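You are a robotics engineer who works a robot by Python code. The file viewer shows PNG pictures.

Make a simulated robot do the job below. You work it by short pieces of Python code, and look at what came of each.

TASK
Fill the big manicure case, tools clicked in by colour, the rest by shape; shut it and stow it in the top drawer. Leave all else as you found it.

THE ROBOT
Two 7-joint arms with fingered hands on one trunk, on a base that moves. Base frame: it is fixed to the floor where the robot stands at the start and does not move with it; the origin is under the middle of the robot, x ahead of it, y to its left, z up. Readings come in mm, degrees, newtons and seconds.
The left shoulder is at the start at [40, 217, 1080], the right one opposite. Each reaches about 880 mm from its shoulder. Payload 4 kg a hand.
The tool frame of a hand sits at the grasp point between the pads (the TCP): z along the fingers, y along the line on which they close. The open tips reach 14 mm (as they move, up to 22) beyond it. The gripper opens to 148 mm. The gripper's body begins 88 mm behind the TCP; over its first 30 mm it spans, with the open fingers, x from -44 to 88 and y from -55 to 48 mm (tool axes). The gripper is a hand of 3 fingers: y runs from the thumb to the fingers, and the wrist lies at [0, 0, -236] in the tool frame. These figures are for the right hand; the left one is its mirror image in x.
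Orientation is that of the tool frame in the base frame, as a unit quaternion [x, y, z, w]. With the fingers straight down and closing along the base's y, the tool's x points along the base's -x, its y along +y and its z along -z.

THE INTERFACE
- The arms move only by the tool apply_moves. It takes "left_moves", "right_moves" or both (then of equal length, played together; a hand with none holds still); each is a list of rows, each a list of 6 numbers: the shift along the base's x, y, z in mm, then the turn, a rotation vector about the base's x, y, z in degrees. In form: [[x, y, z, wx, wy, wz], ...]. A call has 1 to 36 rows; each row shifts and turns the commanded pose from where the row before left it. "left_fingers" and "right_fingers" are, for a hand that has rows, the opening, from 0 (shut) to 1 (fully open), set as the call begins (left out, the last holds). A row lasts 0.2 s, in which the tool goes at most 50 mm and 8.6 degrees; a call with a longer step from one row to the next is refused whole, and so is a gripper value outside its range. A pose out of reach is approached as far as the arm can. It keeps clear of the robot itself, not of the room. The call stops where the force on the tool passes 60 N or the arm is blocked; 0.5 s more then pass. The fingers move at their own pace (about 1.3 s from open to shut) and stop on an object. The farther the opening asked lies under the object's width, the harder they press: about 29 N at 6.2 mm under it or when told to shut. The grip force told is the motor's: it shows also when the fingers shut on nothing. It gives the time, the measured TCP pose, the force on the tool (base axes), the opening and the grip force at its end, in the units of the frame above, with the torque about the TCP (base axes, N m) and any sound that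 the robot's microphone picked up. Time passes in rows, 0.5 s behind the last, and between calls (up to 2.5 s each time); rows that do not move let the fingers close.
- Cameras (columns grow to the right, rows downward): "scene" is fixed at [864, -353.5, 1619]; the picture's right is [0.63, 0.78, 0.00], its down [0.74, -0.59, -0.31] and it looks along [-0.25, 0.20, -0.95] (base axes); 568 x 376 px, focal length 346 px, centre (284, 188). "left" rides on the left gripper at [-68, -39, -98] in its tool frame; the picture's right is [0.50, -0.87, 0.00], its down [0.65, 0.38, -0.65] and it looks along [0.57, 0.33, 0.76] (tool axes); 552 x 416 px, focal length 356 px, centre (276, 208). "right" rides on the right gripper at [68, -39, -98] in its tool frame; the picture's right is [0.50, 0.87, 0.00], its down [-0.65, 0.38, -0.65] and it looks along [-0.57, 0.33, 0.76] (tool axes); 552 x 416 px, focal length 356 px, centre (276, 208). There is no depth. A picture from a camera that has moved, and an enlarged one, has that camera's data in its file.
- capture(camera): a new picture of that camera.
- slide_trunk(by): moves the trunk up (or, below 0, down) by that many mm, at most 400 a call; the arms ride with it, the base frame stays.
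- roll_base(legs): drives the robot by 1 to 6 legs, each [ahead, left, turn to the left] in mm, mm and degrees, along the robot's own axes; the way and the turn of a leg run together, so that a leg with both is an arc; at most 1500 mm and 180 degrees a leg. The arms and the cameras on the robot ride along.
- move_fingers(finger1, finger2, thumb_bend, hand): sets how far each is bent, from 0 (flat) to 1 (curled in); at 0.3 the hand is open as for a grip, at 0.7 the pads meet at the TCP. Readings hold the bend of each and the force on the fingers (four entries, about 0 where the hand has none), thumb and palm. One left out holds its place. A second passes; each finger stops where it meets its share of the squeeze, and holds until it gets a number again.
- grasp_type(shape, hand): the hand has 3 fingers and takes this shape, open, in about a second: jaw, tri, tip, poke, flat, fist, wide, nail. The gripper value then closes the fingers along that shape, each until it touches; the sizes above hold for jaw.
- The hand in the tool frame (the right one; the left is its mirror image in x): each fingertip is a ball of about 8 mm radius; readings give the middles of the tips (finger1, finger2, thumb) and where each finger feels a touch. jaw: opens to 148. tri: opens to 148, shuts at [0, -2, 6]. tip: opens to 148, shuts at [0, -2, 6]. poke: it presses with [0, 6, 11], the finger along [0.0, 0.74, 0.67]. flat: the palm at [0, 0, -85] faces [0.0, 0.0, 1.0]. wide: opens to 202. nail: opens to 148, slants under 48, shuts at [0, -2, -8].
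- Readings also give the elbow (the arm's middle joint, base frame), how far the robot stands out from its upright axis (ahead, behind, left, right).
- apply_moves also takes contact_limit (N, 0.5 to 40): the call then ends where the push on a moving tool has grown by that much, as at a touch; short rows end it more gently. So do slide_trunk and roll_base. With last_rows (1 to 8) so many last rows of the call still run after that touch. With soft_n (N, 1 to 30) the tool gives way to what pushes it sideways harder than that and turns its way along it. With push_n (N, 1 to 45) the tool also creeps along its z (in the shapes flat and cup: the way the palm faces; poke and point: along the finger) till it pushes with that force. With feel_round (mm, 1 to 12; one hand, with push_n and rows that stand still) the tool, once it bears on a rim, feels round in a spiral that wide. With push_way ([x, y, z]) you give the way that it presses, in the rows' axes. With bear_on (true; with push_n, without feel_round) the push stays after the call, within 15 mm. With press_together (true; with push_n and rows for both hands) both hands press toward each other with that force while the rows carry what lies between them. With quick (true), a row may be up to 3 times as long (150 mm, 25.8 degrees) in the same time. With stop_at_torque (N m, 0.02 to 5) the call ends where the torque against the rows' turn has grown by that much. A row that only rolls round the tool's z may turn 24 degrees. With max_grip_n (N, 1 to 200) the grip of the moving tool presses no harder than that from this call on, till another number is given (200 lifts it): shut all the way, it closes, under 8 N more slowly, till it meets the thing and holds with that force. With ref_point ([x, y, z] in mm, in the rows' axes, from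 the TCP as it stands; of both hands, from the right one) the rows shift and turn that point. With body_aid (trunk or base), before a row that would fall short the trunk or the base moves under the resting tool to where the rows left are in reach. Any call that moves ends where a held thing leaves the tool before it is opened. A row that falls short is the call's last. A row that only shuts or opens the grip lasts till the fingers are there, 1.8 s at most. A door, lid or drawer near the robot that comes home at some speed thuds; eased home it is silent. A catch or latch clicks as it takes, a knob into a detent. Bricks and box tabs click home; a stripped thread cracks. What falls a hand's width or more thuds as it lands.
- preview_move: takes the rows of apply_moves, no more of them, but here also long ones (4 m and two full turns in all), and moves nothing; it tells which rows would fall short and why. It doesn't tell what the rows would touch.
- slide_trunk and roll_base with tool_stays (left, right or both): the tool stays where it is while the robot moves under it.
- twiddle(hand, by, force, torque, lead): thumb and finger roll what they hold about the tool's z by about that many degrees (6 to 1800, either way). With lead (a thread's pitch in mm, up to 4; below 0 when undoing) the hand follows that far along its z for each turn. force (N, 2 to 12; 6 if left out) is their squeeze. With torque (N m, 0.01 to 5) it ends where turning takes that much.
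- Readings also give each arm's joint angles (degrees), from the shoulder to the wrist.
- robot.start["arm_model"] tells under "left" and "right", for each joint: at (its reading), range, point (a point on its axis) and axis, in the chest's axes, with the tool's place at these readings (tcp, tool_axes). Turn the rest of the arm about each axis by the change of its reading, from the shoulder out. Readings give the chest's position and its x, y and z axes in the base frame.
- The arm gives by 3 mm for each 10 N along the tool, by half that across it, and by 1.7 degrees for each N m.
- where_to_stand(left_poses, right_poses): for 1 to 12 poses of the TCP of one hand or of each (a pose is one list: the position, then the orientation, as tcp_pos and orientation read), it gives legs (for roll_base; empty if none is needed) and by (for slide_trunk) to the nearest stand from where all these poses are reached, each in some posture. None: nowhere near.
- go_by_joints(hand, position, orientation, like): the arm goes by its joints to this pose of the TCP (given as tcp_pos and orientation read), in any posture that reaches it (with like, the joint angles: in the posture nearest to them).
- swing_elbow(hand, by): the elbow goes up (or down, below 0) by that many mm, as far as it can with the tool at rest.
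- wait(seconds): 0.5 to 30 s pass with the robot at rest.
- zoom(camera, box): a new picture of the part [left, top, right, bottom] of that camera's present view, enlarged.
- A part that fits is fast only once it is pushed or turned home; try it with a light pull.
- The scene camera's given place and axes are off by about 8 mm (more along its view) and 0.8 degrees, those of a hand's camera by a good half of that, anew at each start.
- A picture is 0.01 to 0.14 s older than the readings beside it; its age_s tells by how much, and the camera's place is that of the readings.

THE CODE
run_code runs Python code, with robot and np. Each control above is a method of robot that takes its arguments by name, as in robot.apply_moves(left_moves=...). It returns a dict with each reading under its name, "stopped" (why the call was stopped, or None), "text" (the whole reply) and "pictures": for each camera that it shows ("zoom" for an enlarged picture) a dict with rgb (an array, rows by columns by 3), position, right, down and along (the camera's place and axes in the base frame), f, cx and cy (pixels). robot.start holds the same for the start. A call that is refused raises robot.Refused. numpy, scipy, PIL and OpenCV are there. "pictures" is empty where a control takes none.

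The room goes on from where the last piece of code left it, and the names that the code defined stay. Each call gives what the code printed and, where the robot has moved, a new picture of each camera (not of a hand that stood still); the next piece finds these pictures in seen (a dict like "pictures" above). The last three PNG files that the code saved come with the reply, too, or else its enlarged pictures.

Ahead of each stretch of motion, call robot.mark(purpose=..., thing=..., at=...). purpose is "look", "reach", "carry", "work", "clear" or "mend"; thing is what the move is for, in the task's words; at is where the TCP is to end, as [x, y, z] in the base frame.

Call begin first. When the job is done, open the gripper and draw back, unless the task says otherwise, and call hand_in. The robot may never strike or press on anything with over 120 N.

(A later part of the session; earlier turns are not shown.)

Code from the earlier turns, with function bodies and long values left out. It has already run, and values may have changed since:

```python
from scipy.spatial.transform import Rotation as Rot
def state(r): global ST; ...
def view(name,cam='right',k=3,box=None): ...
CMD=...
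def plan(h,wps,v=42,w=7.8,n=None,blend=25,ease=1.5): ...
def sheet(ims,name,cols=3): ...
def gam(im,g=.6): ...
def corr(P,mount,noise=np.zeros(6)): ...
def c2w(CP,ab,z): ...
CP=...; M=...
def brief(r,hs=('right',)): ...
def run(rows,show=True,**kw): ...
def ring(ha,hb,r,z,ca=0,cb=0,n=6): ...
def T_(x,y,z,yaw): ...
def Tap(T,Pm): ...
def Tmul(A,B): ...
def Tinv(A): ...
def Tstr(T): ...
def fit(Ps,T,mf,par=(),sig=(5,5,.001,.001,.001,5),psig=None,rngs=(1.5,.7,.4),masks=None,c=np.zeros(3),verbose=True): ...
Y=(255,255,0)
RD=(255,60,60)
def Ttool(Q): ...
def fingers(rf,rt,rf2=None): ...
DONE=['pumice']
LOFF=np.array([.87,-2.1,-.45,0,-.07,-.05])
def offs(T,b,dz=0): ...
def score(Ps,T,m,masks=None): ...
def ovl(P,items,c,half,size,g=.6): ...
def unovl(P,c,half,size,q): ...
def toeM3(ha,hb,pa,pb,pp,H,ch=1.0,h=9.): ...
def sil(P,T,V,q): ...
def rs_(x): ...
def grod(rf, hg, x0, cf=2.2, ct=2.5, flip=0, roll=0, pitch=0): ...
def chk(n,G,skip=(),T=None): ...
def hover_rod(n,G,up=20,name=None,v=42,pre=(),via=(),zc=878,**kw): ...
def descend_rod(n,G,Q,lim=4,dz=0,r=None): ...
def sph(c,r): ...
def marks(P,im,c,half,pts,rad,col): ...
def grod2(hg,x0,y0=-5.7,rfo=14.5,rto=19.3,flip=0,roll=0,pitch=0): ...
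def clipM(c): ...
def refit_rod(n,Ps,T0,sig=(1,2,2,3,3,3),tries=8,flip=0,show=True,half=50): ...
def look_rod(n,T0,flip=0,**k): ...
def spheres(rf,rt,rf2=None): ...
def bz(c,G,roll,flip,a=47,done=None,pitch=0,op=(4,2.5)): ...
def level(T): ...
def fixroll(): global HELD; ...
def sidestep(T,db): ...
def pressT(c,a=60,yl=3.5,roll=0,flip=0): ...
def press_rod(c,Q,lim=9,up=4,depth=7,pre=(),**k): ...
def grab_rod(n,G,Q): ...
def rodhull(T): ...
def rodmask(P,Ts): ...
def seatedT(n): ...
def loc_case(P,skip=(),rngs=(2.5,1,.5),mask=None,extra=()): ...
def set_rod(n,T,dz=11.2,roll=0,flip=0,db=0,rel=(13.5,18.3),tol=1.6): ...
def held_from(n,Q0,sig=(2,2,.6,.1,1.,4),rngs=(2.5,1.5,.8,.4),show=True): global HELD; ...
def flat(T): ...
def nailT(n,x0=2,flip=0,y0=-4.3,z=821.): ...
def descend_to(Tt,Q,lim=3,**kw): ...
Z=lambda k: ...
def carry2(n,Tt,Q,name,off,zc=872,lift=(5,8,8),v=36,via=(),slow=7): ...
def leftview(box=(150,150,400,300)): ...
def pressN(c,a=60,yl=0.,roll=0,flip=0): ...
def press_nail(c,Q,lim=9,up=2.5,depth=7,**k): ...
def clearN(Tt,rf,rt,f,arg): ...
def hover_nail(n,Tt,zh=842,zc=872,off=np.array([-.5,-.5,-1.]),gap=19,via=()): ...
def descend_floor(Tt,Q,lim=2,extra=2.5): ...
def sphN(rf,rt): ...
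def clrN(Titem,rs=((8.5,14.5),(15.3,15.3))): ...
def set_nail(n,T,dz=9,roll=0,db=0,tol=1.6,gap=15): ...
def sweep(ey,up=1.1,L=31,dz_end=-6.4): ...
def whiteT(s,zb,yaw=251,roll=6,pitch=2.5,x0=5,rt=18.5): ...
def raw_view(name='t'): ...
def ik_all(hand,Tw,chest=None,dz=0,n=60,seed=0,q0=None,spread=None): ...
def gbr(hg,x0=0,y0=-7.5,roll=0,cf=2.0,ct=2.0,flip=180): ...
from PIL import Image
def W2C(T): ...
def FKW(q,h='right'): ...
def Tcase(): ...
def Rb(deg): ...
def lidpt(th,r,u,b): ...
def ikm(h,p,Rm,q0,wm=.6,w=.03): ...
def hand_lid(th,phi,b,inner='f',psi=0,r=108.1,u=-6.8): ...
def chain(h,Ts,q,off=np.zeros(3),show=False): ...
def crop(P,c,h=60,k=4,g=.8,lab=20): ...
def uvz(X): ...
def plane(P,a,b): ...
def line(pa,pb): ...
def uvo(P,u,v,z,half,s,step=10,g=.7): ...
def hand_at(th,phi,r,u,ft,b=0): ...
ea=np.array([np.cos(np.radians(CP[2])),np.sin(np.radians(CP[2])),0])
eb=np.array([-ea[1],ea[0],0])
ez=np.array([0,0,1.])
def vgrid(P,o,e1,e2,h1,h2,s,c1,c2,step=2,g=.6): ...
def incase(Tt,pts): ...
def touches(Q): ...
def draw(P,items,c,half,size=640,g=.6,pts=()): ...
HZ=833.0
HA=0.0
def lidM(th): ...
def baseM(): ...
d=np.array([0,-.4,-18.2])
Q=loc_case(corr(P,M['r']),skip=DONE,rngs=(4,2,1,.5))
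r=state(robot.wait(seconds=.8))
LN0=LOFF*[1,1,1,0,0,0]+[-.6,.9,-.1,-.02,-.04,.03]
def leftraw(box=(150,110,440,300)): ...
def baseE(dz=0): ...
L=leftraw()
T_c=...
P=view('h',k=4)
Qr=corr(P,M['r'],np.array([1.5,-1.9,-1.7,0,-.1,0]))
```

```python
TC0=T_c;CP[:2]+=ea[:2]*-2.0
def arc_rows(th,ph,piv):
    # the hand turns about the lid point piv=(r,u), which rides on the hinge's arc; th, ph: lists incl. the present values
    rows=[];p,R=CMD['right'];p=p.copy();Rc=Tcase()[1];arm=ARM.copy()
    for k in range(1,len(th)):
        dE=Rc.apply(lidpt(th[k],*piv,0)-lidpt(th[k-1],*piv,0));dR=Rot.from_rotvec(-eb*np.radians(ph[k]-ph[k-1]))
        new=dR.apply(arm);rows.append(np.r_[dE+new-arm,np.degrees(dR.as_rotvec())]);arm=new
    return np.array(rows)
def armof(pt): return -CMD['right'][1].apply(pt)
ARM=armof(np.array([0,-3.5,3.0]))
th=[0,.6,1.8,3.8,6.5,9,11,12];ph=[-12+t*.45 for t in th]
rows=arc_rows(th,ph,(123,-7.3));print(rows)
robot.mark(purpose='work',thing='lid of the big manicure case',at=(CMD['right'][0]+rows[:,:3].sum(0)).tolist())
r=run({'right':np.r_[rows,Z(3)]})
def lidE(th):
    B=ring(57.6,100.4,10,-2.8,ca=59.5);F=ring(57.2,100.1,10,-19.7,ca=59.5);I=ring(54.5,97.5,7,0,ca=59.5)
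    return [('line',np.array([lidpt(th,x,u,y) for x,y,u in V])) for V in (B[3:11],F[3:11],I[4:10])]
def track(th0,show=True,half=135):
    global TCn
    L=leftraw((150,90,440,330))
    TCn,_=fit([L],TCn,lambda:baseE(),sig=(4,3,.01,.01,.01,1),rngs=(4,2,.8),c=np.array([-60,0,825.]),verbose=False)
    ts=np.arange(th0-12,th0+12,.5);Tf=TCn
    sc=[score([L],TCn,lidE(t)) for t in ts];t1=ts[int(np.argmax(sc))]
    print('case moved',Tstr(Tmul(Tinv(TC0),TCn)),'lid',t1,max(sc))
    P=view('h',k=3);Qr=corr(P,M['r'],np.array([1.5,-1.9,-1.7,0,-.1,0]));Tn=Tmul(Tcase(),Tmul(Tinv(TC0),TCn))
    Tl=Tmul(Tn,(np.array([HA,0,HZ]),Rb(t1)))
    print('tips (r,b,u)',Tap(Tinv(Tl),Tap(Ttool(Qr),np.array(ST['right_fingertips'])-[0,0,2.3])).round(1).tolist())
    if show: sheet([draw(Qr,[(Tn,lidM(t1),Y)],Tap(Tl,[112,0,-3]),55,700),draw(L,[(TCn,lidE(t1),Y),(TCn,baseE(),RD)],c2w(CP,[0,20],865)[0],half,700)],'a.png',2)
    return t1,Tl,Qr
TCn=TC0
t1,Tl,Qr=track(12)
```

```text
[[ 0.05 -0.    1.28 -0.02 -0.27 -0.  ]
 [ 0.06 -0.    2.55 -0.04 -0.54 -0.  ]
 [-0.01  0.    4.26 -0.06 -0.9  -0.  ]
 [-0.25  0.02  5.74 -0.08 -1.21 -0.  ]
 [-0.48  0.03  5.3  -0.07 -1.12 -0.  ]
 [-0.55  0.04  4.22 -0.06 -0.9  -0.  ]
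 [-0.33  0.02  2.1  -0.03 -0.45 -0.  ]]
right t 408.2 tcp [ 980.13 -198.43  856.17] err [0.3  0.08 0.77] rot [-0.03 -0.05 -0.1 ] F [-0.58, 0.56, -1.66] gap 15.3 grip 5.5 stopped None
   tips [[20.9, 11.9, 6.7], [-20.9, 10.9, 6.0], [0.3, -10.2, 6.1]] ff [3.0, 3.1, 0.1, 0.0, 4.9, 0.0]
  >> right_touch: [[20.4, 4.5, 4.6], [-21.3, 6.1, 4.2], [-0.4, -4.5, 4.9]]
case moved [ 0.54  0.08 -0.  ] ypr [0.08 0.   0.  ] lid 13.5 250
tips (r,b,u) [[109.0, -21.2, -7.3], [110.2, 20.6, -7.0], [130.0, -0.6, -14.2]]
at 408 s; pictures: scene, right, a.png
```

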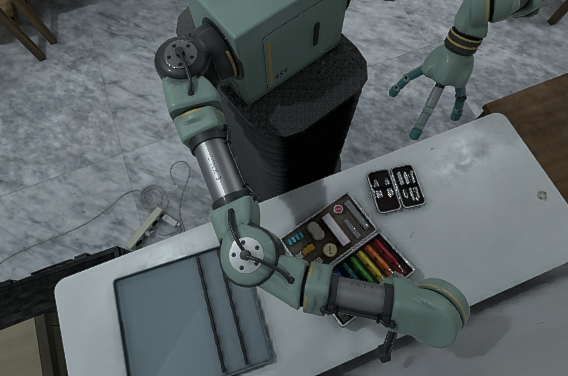

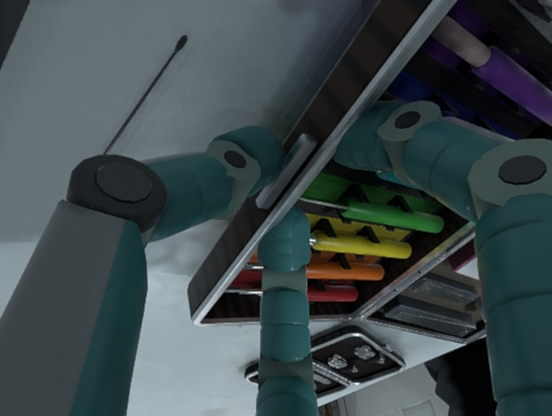

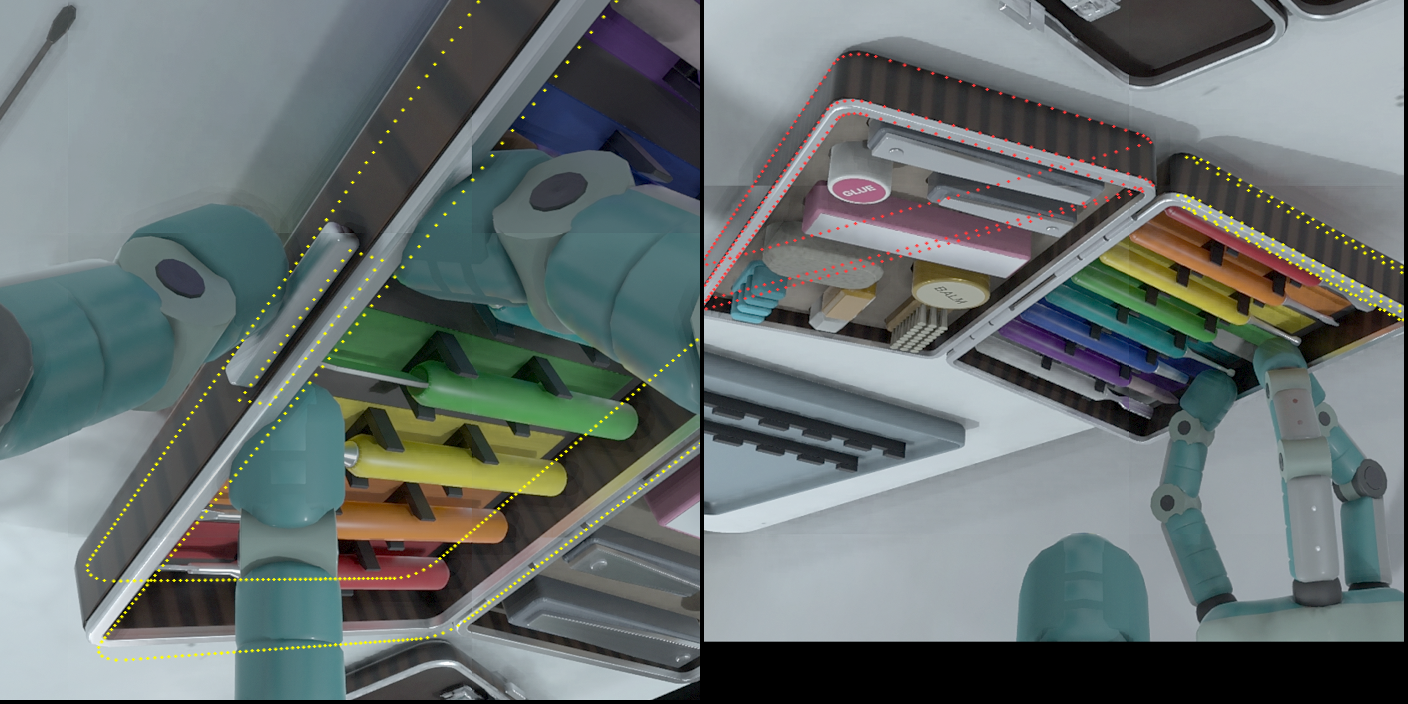

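```python
ARM=armof(np.array([0,-3.5,3.0]))
th=[12,13.5,17,22,28,34,40,46,50.5,53.5,55];ph=[-6.6+(t-12)*.45 for t in th]
rows=arc_rows(th,ph,(123,-7.3))
robot.mark(purpose='work',thing='lid of the big manicure case',at=(CMD['right'][0]+rows[:,:3].sum(0)).tolist())
r=run({'right':np.r_[rows,Z(3)]})
def lidE(th):
    B=ring(57.6,100.4,10,-2.8,ca=59.5);F=ring(57.2,100.1,10,-19.7,ca=59.5);I=ring(54.5,97.5,7,0,ca=59.5)
    return [('line',np.array([lidpt(th,x,u,y) for x,y,u in V])) for V in (B[3:11],F[3:11],I[4:10])]
def track(th0,show=True,half=135,rng=4):
    global TCn
    L=leftraw((150,90,440,330))
    TCn,_=fit([L],TCn,lambda:baseE(),sig=(4,3,.01,.01,.01,1),rngs=(rng,2,.8),c=np.array([-60,0,825.]),verbose=False)
    best=[]
    for t in (th0-5,th0-2,th0+1,th0+4):
        _,par=fit([L],TCn,lambda t:lidE(t),par=[t],psig=[10],sig=(.001,)*6,rngs=(3,1.5,.8),verbose=False);best.append((score([L],TCn,lidE(par[0])),par[0]))
    sc,t1=max(best)
    print('case moved',Tstr(Tmul(Tinv(TC0),TCn)),'lid %.1f'%t1,sc)
    P=view('h',k=3);Qr=corr(P,M['r'],np.array([1.5,-1.9,-1.7,0,-.1,0]));Tn=Tmul(Tcase(),Tmul(Tinv(TC0),TCn))
    Tl=Tmul(Tn,(np.array([HA,0,HZ]),Rb(t1)))
    print('tips (r,b,u)',Tap(Tinv(Tl),Tap(Ttool(Qr),np.array(ST['right_fingertips'])-[0,0,2.3])).round(1).tolist())
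    if show: sheet([draw(Qr,[(Tn,lidM(t1),Y)],Tap(Tl,[112,0,-3]),55,700),draw(L,[(TCn,lidE(t1),Y),(TCn,baseE(),RD)],c2w(CP,[0,20],875)[0],half,700)],'a.png',2)
    return t1,Tl,Qr
t1,Tl,Qr=track(56)
```

```text
right t 410.9 tcp [ 931.82 -193.64  933.18] err [-1.86  1.81  0.88] rot [-0.2  -0.26 -0.06] F [-0.88, -0.19, -3.71] gap 15.2 grip 7.8 stopped None
   tips [[20.3, 11.8, 6.1], [-21.1, 11.6, 5.6], [0.1, -10.4, 4.5]] ff [4.5, 4.4, 0.1, 0.0, 6.4, 0.0]
  >> right_touch: [[23.3, 6.0, 1.7], [-22.3, 7.3, 1.7], [-0.1, -5.2, 8.1]]
case moved [ 1.48 -0.46 -0.  ] ypr [0.03 0.   0.  ] lid 57.2 165
tips (r,b,u) [[110.0, -18.3, -0.4], [110.3, 23.1, -0.3], [127.0, 1.9, -14.7]]
at 411 s; pictures: scene, right, a.png
```

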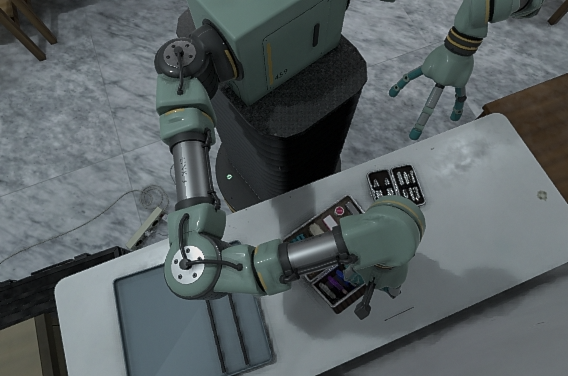

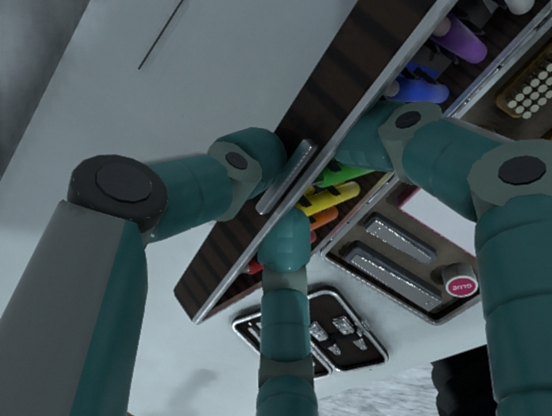

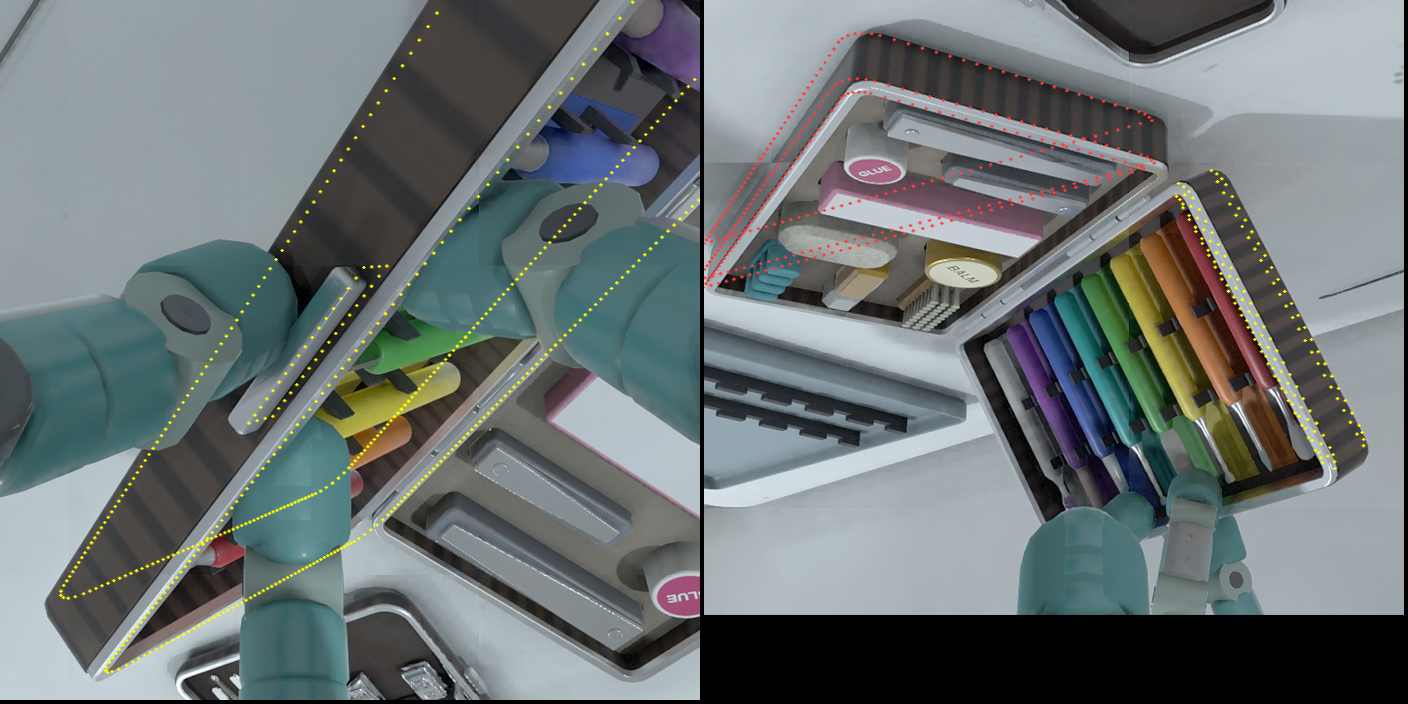

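```python
ARM=armof(np.array([0,-3.5,3.0]))
th=[55,57,60,63,65];ph=[12.8+(t-55)*1.0 for t in th]
rows=arc_rows(th,ph,(123,-7.3));rad=Tcase()[1].apply(Rb(60).apply([1,0,0]));rows[:,:3]-=np.outer([.35,.35,.2,.1],rad*3.5)
robot.mark(purpose='work',thing='lid of the big manicure case',at=(CMD['right'][0]+rows[:,:3].sum(0)).tolist())
r=run({'right':np.r_[rows,Z(3)]})
t1,Tl,Qr=track(66)
print(ST['right_joint angles'])
```

```text
right t 412.4 tcp [ 912.35 -194.22  943.34] err [-1.39 -0.08  2.98] rot [ 0.22  0.1  -0.11] F [1.06, 0.05, -2.32] gap 15.3 grip 8.6 stopped None
   tips [[20.3, 11.8, 6.1], [-21.1, 11.6, 5.6], [-0.3, -8.9, 6.9]] ff [4.5, 4.4, 0.1, 0.1, 7.6, 0.0]
  >> right_touch: [[21.5, 8.2, 2.0], [-22.8, 8.3, 1.8], [0.3, -5.5, 10.3]]
case moved [ 1.01  0.17 -0.  ] ypr [-0.25  0.01  0.01] lid 68.1 224
tips (r,b,u) [[109.1, -20.5, -1.8], [109.5, 20.9, -1.4], [123.0, 0.2, -17.0]]
[91.9, 37.5, -76.5, 113.7, -147.2, 121.5, 35.0]
at 412 s; pictures: scene, right, a.png
```

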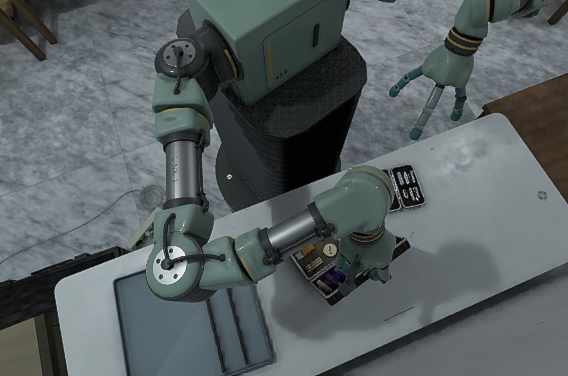

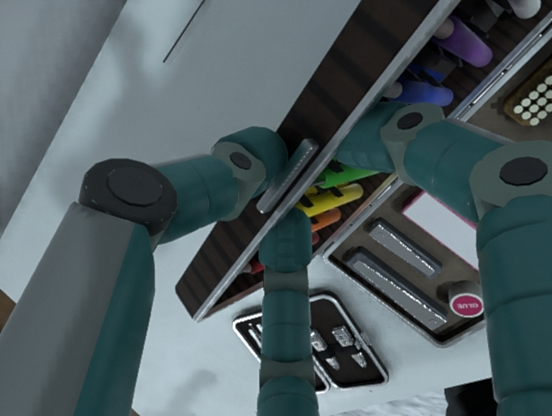

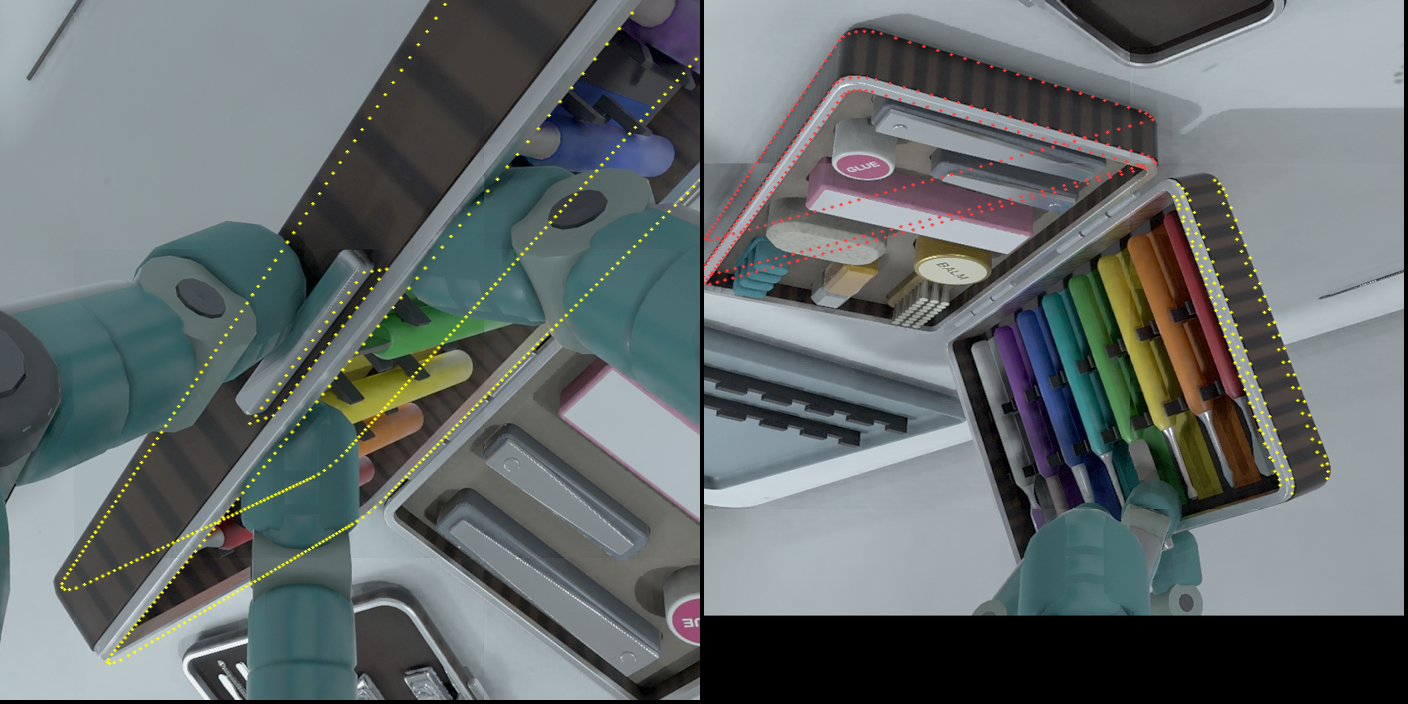

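```python
r=fingers(36,10.5)
r=state(robot.wait(seconds=1.0));brief(r)
t1,Tl,Qr=track(68)
```

```text
right t 413.9 tcp [ 913.95 -194.06  941.66] err [0.21 0.07 1.3 ] rot [-0.13 -0.24 -0.09] F [0.75, 0.23, -0.28] gap 28.3 grip 1.2 stopped None
   tips [[30.7, 18.2, 6.5], [-31.5, 17.9, 7.1], [-0.5, -12.3, 8.6]] ff [0.0, 0.0, 0.1, 0.0, 1.7, 0.1]
  >> right_touch: [-, -, [0.3, -5.6, 4.1]]
right t 415.1 tcp [ 914.07 -194.02  941.69] err [0.34 0.11 1.33] rot [-0.11 -0.25 -0.09] F [0.97, -0.17, 0.61] gap 28.1 grip 1.0 stopped None
   tips [[30.7, 18.2, 6.5], [-31.5, 17.9, 7.1], [-0.5, -12.3, 8.6]] ff [0.0, 0.0, 0.1, 0.0, 1.8, 0.0]
  >> right_touch: [-, -, [-0.4, -5.6, 6.1]]
case moved [ 0.89  0.27 -0.01] ypr [-0.27  0.01  0.01] lid 67.2 223
tips (r,b,u) [[103.5, -30.7, 2.0], [102.9, 31.5, 1.6], [123.7, 0.7, -20.6]]
at 415 s; pictures: scene, right, a.png
```

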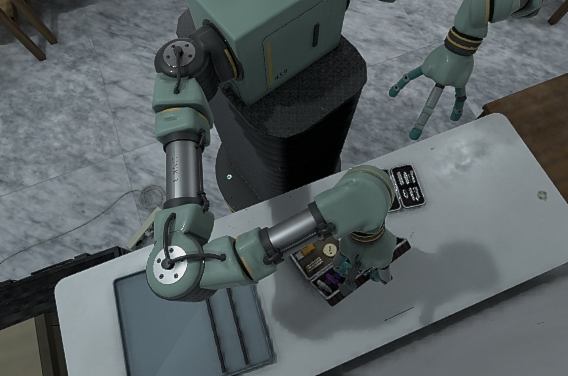

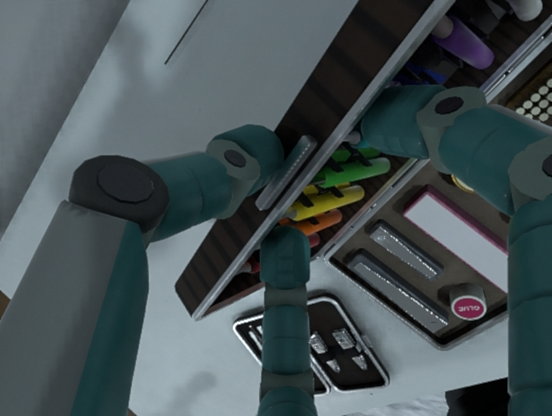

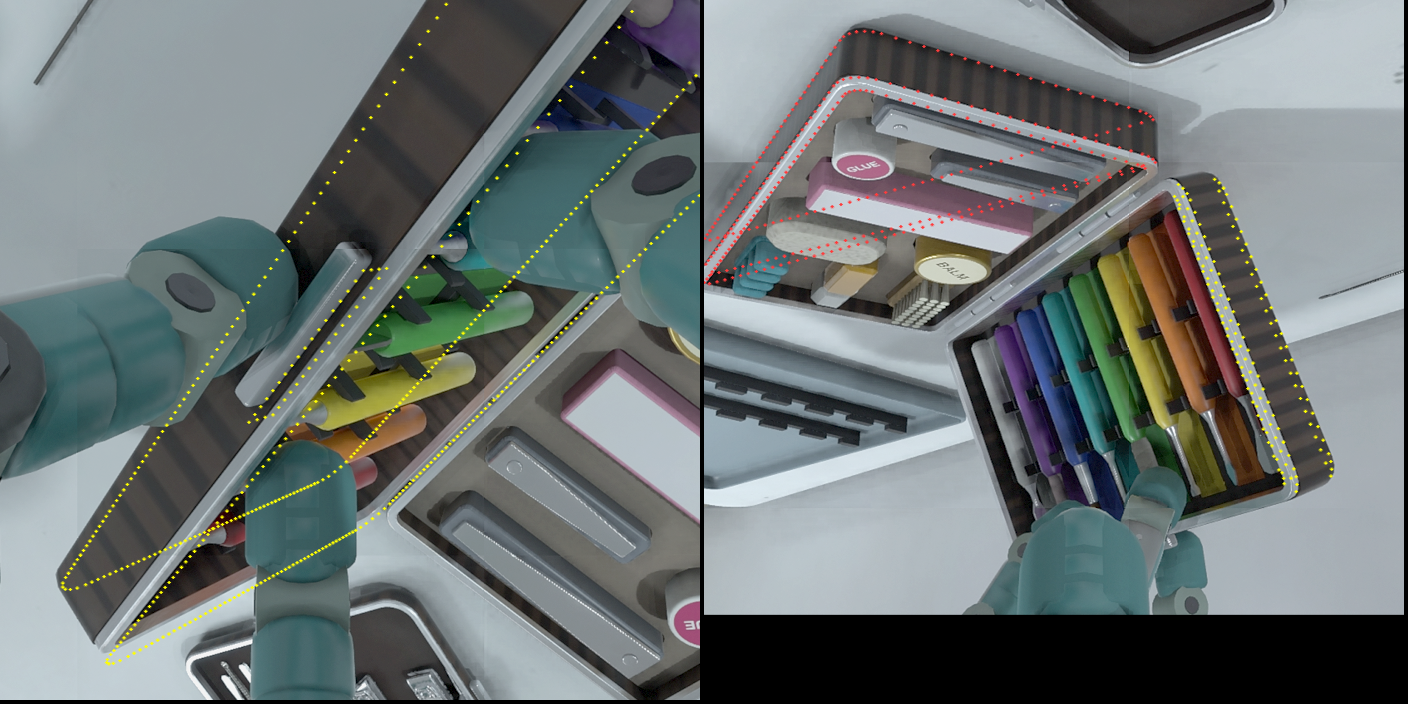

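```python
ARM=armof(np.array([0,-11.8,5.0]))
th=[67,68.5,72,77,83,89,94,97.5,99];ph=[22.8+(t-67)*.1 for t in th]
rows=arc_rows(th,ph,(124,-16));rad=Tcase()[1].apply(Rb(80).apply([1,0,0]));rows[:4,:3]-=rad*.15
robot.mark(purpose='work',thing='lid of the big manicure case',at=(CMD['right'][0]+rows[:,:3].sum(0)).tolist())
r=run({'right':np.r_[rows,Z(5)]})
t1,Tl,Qr=track(100)
print(ST['right_joint angles'])
```

```text
right t 418.6 tcp [ 845.99 -189.38  958.72] err [-1.03  0.33  2.59] rot [ 0.29 -0.12 -0.07] F [0.43, -0.01, 1.39] gap 28.2 grip 0.9 stopped None
   tips [[30.9, 18.3, 6.5], [-31.5, 17.9, 7.1], [-0.4, -13.4, 7.4]] ff [0.1, 0.1, 0.1, 0.0, 1.7, 0.0]
  >> right_touch: [-, -, [0.2, -13.0, 15.0]]
case moved [ 0.81  0.26 -0.01] ypr [-0.27  0.01  0.01] lid 101.6 234
tips (r,b,u) [[115.8, -31.0, 6.3], [115.6, 31.4, 6.0], [123.1, 0.4, -24.5]]
[94.8, 39.4, -75.6, 129.8, -148.3, 128.1, 44.7]
at 419 s; pictures: scene, right, a.png
```

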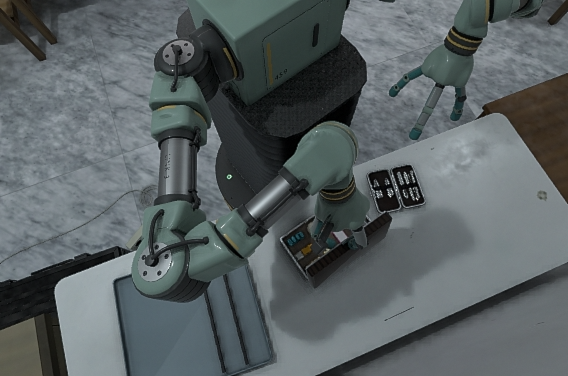

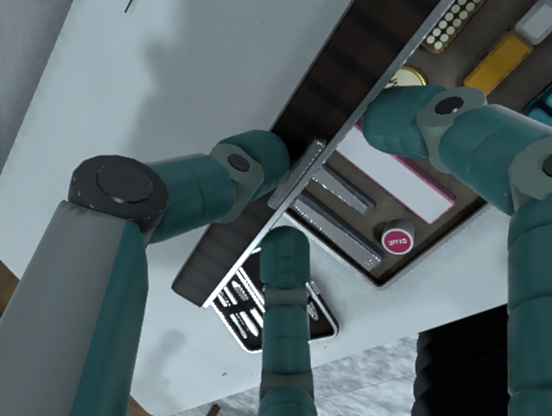

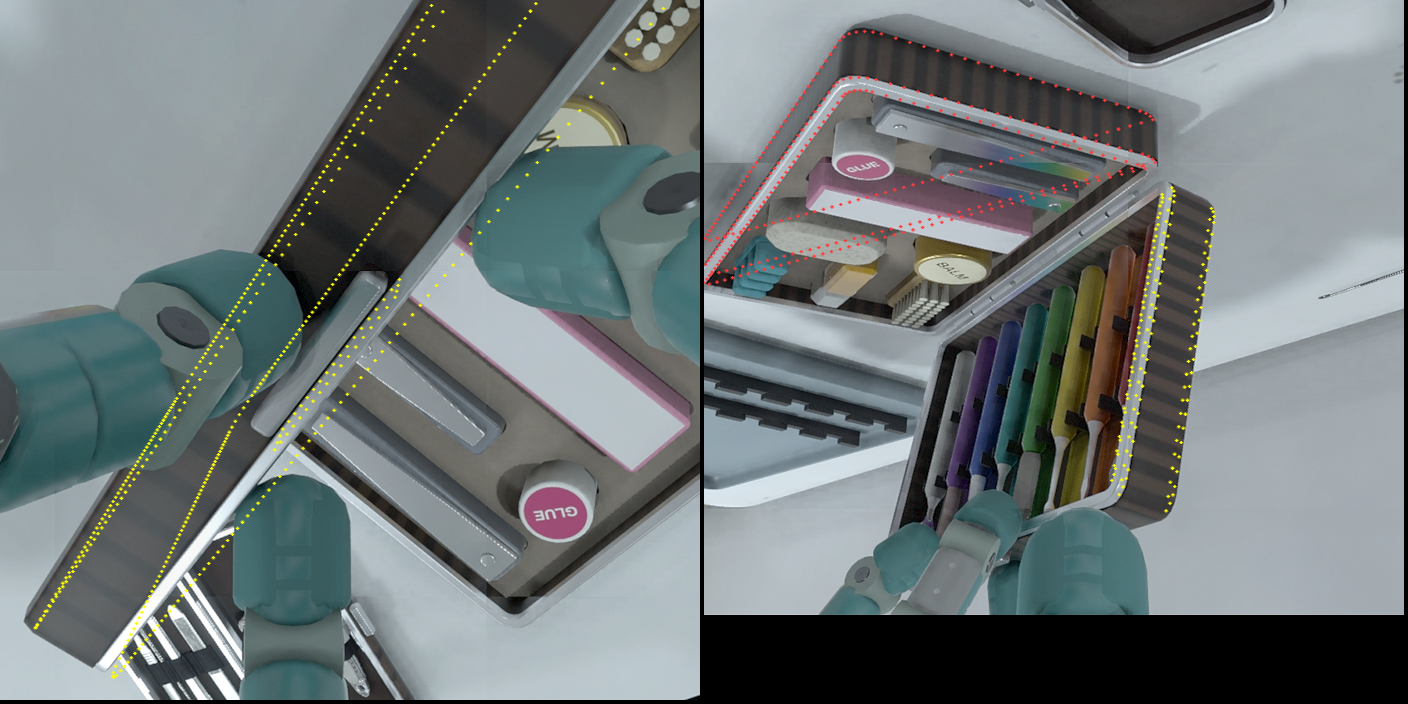

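```python
p0,R0_=CMD['right'];Rc=Tcase()[1]
ORG=p0+R0_.apply([0,-13,5])-Rc.apply(lidpt(99.3,123.5,-19.3,0));print('case origin in command frame',ORG,CP)
PH0=22.8+3.2;R00=R0_
def cmd_at(th,ph,r_,u,ft):
    R=Rot.from_rotvec(-eb*np.radians(ph-PH0))*R00;return (ORG+Rc.apply(lidpt(th,r_,u,0))-R.apply(ft),R)
RT=34;d=RT+18;TH=np.array([0,-RT,3.9])
wps=[cmd_at(99.3,26,122,-35,TH),cmd_at(99.3,26,112,-31,TH)]
for th_,ph_ in((103,26),(112,25),(122,24),(132,22),(139,21),(145,20)):
    rt_=min(109,107+d*np.cos(np.radians(th_-ph_)));wps.append(cmd_at(th_,ph_,rt_,-28,TH));print(th_,round(rt_),'fingers',round(rt_-d*np.cos(np.radians(th_-ph_))),round(-28+d*np.sin(np.radians(th_-ph_))))
rows=plan('right',wps,v=9,w=4,blend=3,ease=1.5);print(len(rows),np.array([w[0] for w in wps]),p0)
pv=robot.preview_move(right_moves=rows.tolist());print(pv['text'])
if 'every row is in reach' in pv['text']:
    robot.mark(purpose='work',thing='lid of the big manicure case',at=wps[-1][0].tolist())
    fingers(None,RT)
    r=run({'right':np.r_[rows,Z(4)]})
    t1,Tl,Qr=track(146)
    print(ST['right_joint angles'])
```

```text
case origin in command frame [ 861.78 -190.65   -0.66] [ 861.45 -192.28   -3.8     0.  ]
103 109 fingers 97 23
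112 109 fingers 106 24
122 100 fingers 107 23
132 89 fingers 107 21
139 83 fingers 107 18
145 77 fingers 107 15
13 [[ 844.36 -189.59  947.01]
 [ 842.04 -189.44  936.49]
 [ 832.33 -188.79  933.46]
 [ 814.54 -187.61  933.07]
 [ 800.14 -186.66  921.53]
 [ 790.05 -185.99  908.27]
 [ 784.84 -185.64  899.12]
 [ 781.51 -185.42  891.59]] [ 847.02 -189.7   956.14]
every row is in reach
right fingertips at the last pose, as now bent (base frame): [[763.0, -215.0, 880.0], [767.0, -153.0, 880.0], [788.0, -186.0, 892.0]]
right t 420.3 tcp [ 846.02 -189.57  959.18] err [-1.    0.13  3.05] rot [ 0.29  0.08 -0.07] F [-0.1, 0.12, 0.13] gap 39.0 grip 0.1 stopped None
   tips [[32.0, 19.2, 6.9], [-31.7, 18.5, 7.2], [0.3, -24.7, 4.1]] ff [0.0, 0.1, 0.1, 0.0, 0.0, 0.0]
right t 424.2 tcp [ 780.04 -183.98  893.46] err [-1.47  1.44  1.86] rot [-0.06 -0.22 -0.16] F [-0.76, 0.0, -0.07] gap 50.0 grip 0.2 stopped None
   tips [[34.2, 19.5, 6.5], [-33.1, 18.8, 4.9], [-0.5, -35.4, 6.0]] ff [0.1, 0.2, 0.0, 0.0, 0.0, 0.0]
  >> right_touch: [-, [-40.2, 15.6, -7.4], -]
case moved [ 0.71  0.39 -0.01] ypr [-0.26  0.02  0.01] lid 148.6 242
tips (r,b,u) [[108.4, -33.7, 9.8], [109.4, 33.6, 8.6], [74.9, 1.2, -33.5]]
[88.7, 39.1, -79.2, 140.8, -148.7, 128.1, 56.6]
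at 424 s; pictures: scene, right, a.png
```

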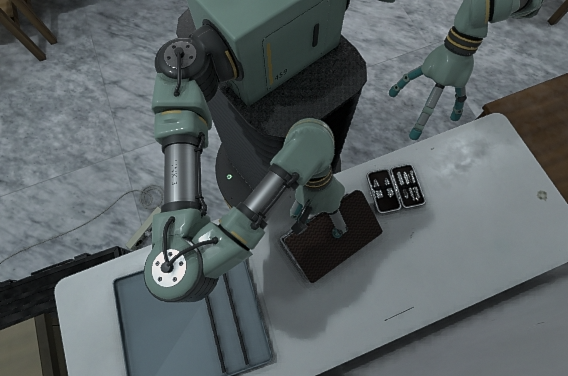

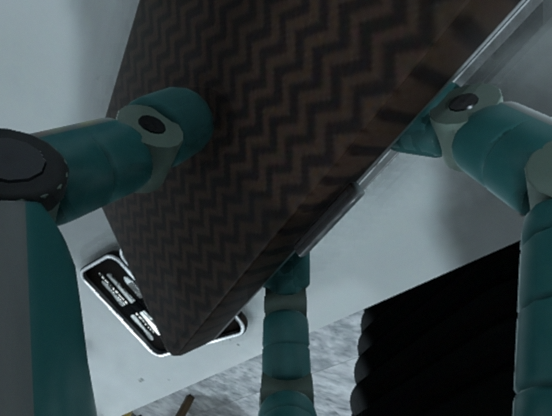

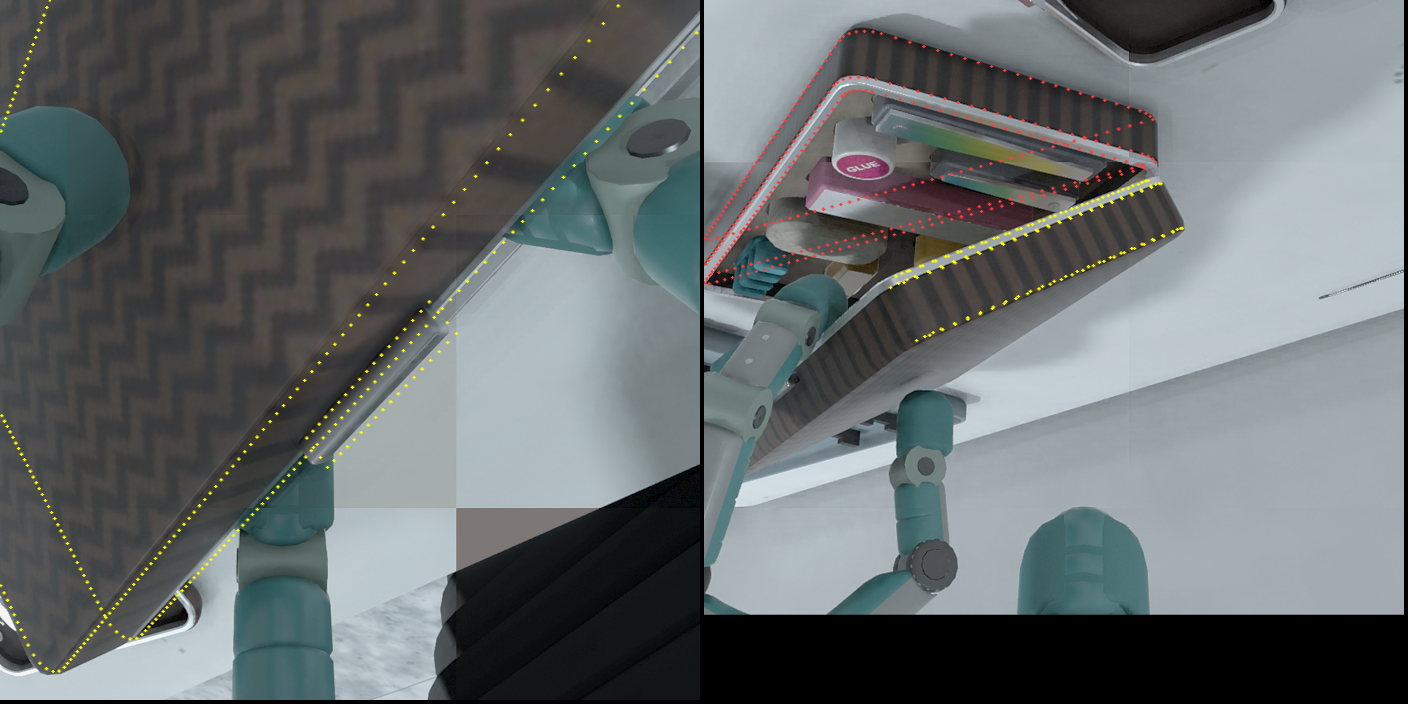

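```python
FG=np.array([0,19.2,3.5]);p0,R0_=CMD['right']
Fnow=Rc.inv().apply(p0+R0_.apply(FG)-ORG);print('F by command frame',Fnow)
Fv=Tap(Tinv(Tmul(Tcase(),Tmul(Tinv(TC0),TCn))),Tap(Ttool(Qr),FG));print('F by camera',Fv)
def cmdF(a,z,ph,dF):
    R=Rot.from_rotvec(-eb*np.radians(ph-PH0))*R00;return (ORG+Rc.apply(np.array([a,0,z])+dF)-R.apply(FG),R)
dF=np.array([Fnow[0]-Fv[0],0,Fnow[2]-Fv[2]]);print(dF)
for pe in (20,16,13,10):
    wps=[cmdF(a,z,ph,dF) for a,z,ph in((-108,863,(20+pe)/2),(-116,849,pe),(-122,842,pe),(-126,838.5,pe),(-132,837,pe))]
    rows=plan('right',wps,v=6,w=3,blend=2,ease=1.5);print(pe,len(rows),robot.preview_move(right_moves=rows.tolist())['text'][:150])
Image.fromarray(np.zeros((8,8,3),np.uint8)).save('s.png')
```

```text
F by command frame [-97.29  -0.16 882.4 ]
F by camera [-97.77   0.47 881.8 ]
[0.48 0.   0.61]
20 12 right hand would fall short: row 9, 11 (row 9: joint 4 at its end (1 is at the shoulder); short by 7.0 mm and 0.0 degrees; the last pose is in reach w
16 12 every row is in reach
right fingertips at the last pose, as now bent (base frame): [[726.0, -216.0, 835.0], [731.0, -149.0, 836.0], [782.0, -185.0, 85
13 12 every row is in reach
right fingertips at the last pose, as now bent (base frame): [[726.0, -216.0, 836.0], [731.0, -149.0, 836.0], [782.0, -185.0, 84
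10 12 every row is in reach
right fingertips at the last pose, as now bent (base frame): [[726.0, -216.0, 836.0], [731.0, -149.0, 836.0], [783.0, -185.0, 84
at 424 s; pictures: scene, s.png
```

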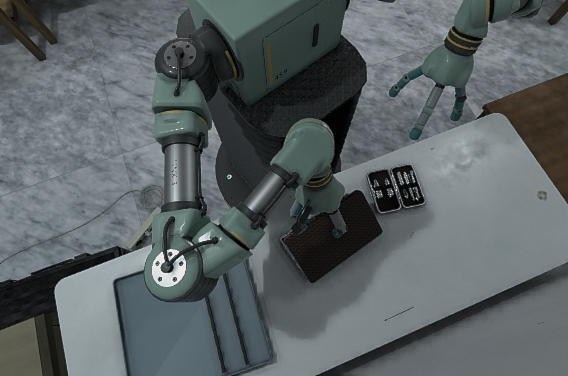

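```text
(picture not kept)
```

```python
pe=15.5
wps=[cmdF(a,z,ph,dF) for a,z,ph in((-108,863,18.5),(-116,849,pe),(-122,842,pe),(-126,838.5,pe),(-131,837.5,pe))]
r1=plan('right',wps[:2],v=7,w=3,blend=2,ease=0);keep=CMD['right'];CMD['right']=list(wps[1]);r2=plan('right',wps[2:],v=3,w=3,blend=1,ease=0);CMD['right']=keep
rows=np.r_[r1[:1]*.35,r1[:1]*.65,r1[1:],r2];print(rows.round(1))
robot.mark(purpose='work',thing='lid of the big manicure case',at=wps[-1][0].tolist())
r=state(robot.move_fingers(hand='right',thumb_bend=.24));brief(r)
r=run({'right':np.r_[rows,Z(2)]})
print(r.get('heard'))
t1,Tl,Qr=track(177)
```

```text
[[-1.   0.1 -2.   0.   0.2  0. ]
 [-1.9  0.2 -3.7  0.   0.3  0. ]
 [-2.9  0.2 -5.7  0.   0.4 -0. ]
 [-2.9  0.2 -5.7  0.   0.4 -0. ]
 [-2.9  0.2 -5.7  0.1  0.9  0. ]
 [-2.9  0.2 -5.7  0.1  1.1 -0. ]
 [-2.9  0.2 -5.7  0.1  1.1  0. ]
 [-1.8  0.1 -2.1  0.   0.   0. ]
 [-1.8  0.1 -2.1  0.   0.   0. ]
 [-1.8  0.1 -2.1  0.   0.   0. ]
 [-2.   0.1 -1.9  0.   0.   0. ]
 [-2.1  0.1 -1.8  0.   0.   0. ]
 [-2.6  0.2 -0.8  0.   0.   0. ]
 [-2.7  0.2 -0.5  0.   0.   0. ]]
right t 425.6 tcp [ 780.   -184.05  893.48] err [-1.51  1.37  1.89] rot [-0.04 -0.24 -0.17] F [-0.78, 0.2, -0.39] gap 74.2 grip 0.6 stopped None
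   tips [[32.5, 18.6, 5.4], [-33.0, 19.4, 5.3], [-0.1, -63.4, 7.1]] ff [0.4, 0.3, 0.1, 0.0, 0.0, 0.0]
  >> right_touch: [[39.9, 15.8, -6.2], -, -]
right t 429.2 tcp [ 747.84 -183.28  847.55] err [-1.24 -0.16  1.6 ] rot [-0.05 -0.08 -0.24] F [-0.05, -0.07, 0.26] gap 103.8 grip 0.0 stopped None
   tips [[31.9, 18.6, 5.6], [-33.7, 19.3, 5.9], [0.4, -94.7, 0.1]] ff [0.1, 0.1, 0.0, 0.0, 0.0, 0.0]
  >> heard: click
click
case moved [ 0.65  0.54 -0.01] ypr [-0.26  0.02  0.02] lid 179.2 202
tips (r,b,u) [[130.0, -33.1, -2.8], [130.8, 32.5, -2.1], [23.1, -1.2, -40.2]]
at 429 s; pictures: scene, right, a.png
```

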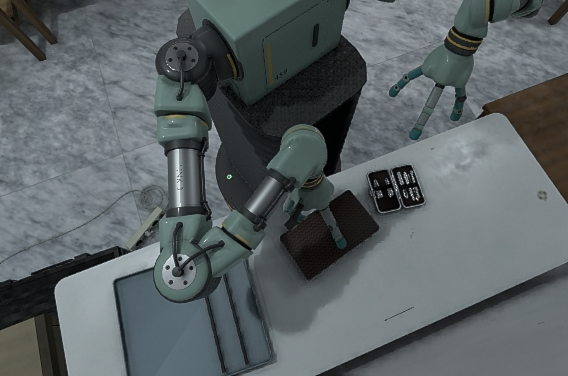

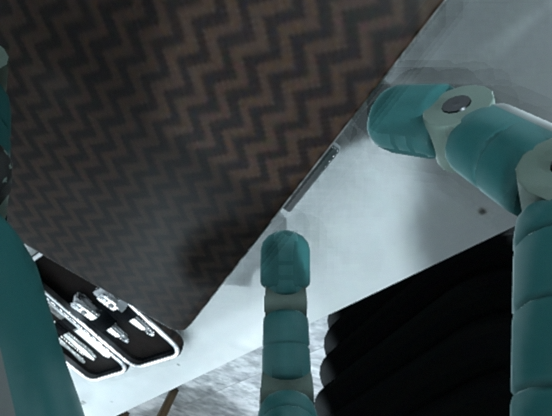

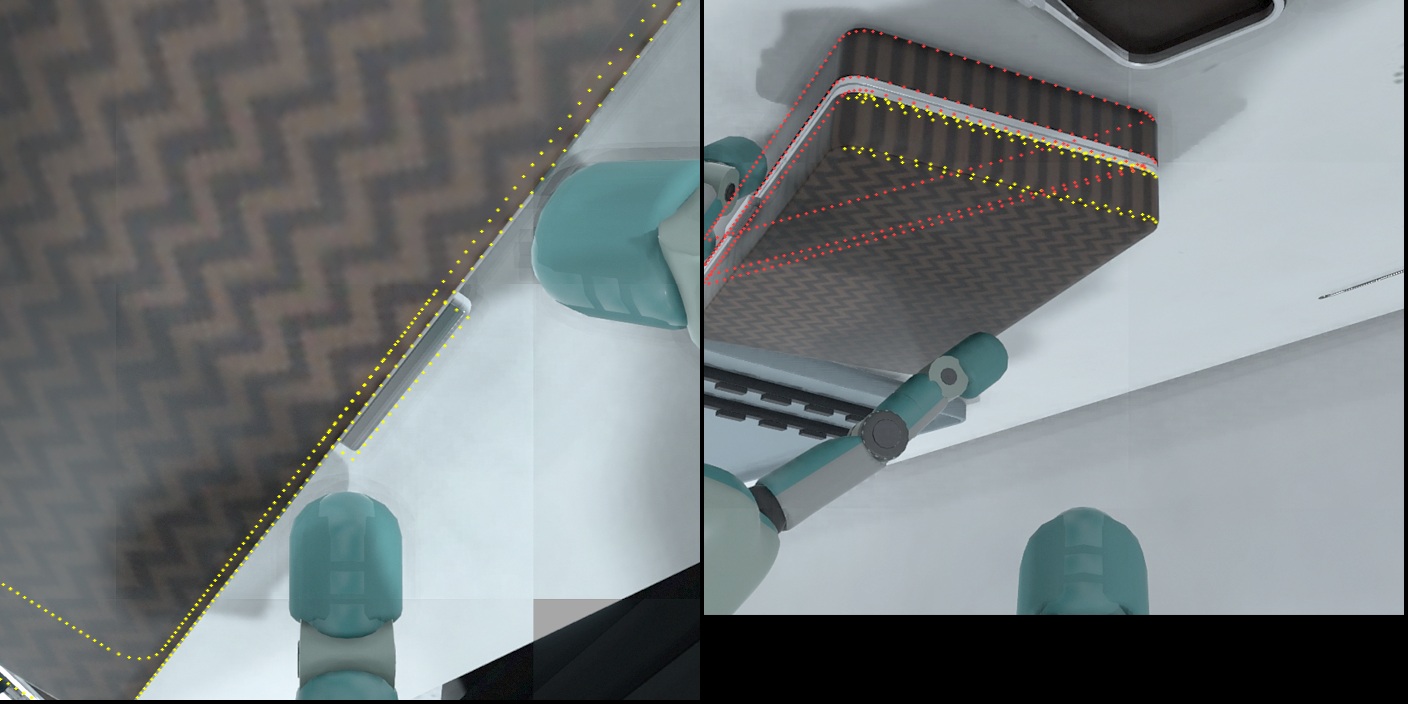

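```python
print(r['text'][-600:])
L=corr(view('lx','left',k=6,box=[130,140,330,280]),M['l'],LN0)
o_=Tap(TCn,[-60,100.7,833]);a=vgrid(L,o_,ea,ez,66,26,9,-60,833,step=10)
o_=Tap(TCn,[-117.5,40,833]);b=vgrid(L,o_,eb,ez,66,26,9,40,833,step=10)
Image.fromarray(np.vstack([a,b])).save('a.png');Image.fromarray(gam(L['rgb'],.7)).save('b.png')
```

```text
ngers
right_bend: [0.54, 0.54, 0.27]
right_finger forces: [0.1, 0.1, 0.0, 0.0, 0.0, 0.0]
right_fingertips: [[31.9, 18.6, 5.6], [-33.7, 19.3, 5.9], [0.4, -94.7, 0.1]]
right_joint angles: [82.3, 39.0, -81.5, 143.9, -150.9, 127.1, 60.7]
right_elbow: [720.5, -453.0, 1043.6]
right joints allow a turn about the tool's z of: [120.0, -280.0]
trunk travel left (down, up): [-250.0, 256.0]
robot x, y, heading: [376.6, -28.4, 0.1]
stands out: [471.0, 276.0, 552.0, 490.0]
chest position: [383.8, -30.7, 1080.0]
chest axes: [[1.0, 0.0005, -0.0039], [-0.0005, 1.0, -0.0003], [0.0039, 0.0003, 1.0]]
heard: click
at 429 s; pictures: a.png, b.png
```

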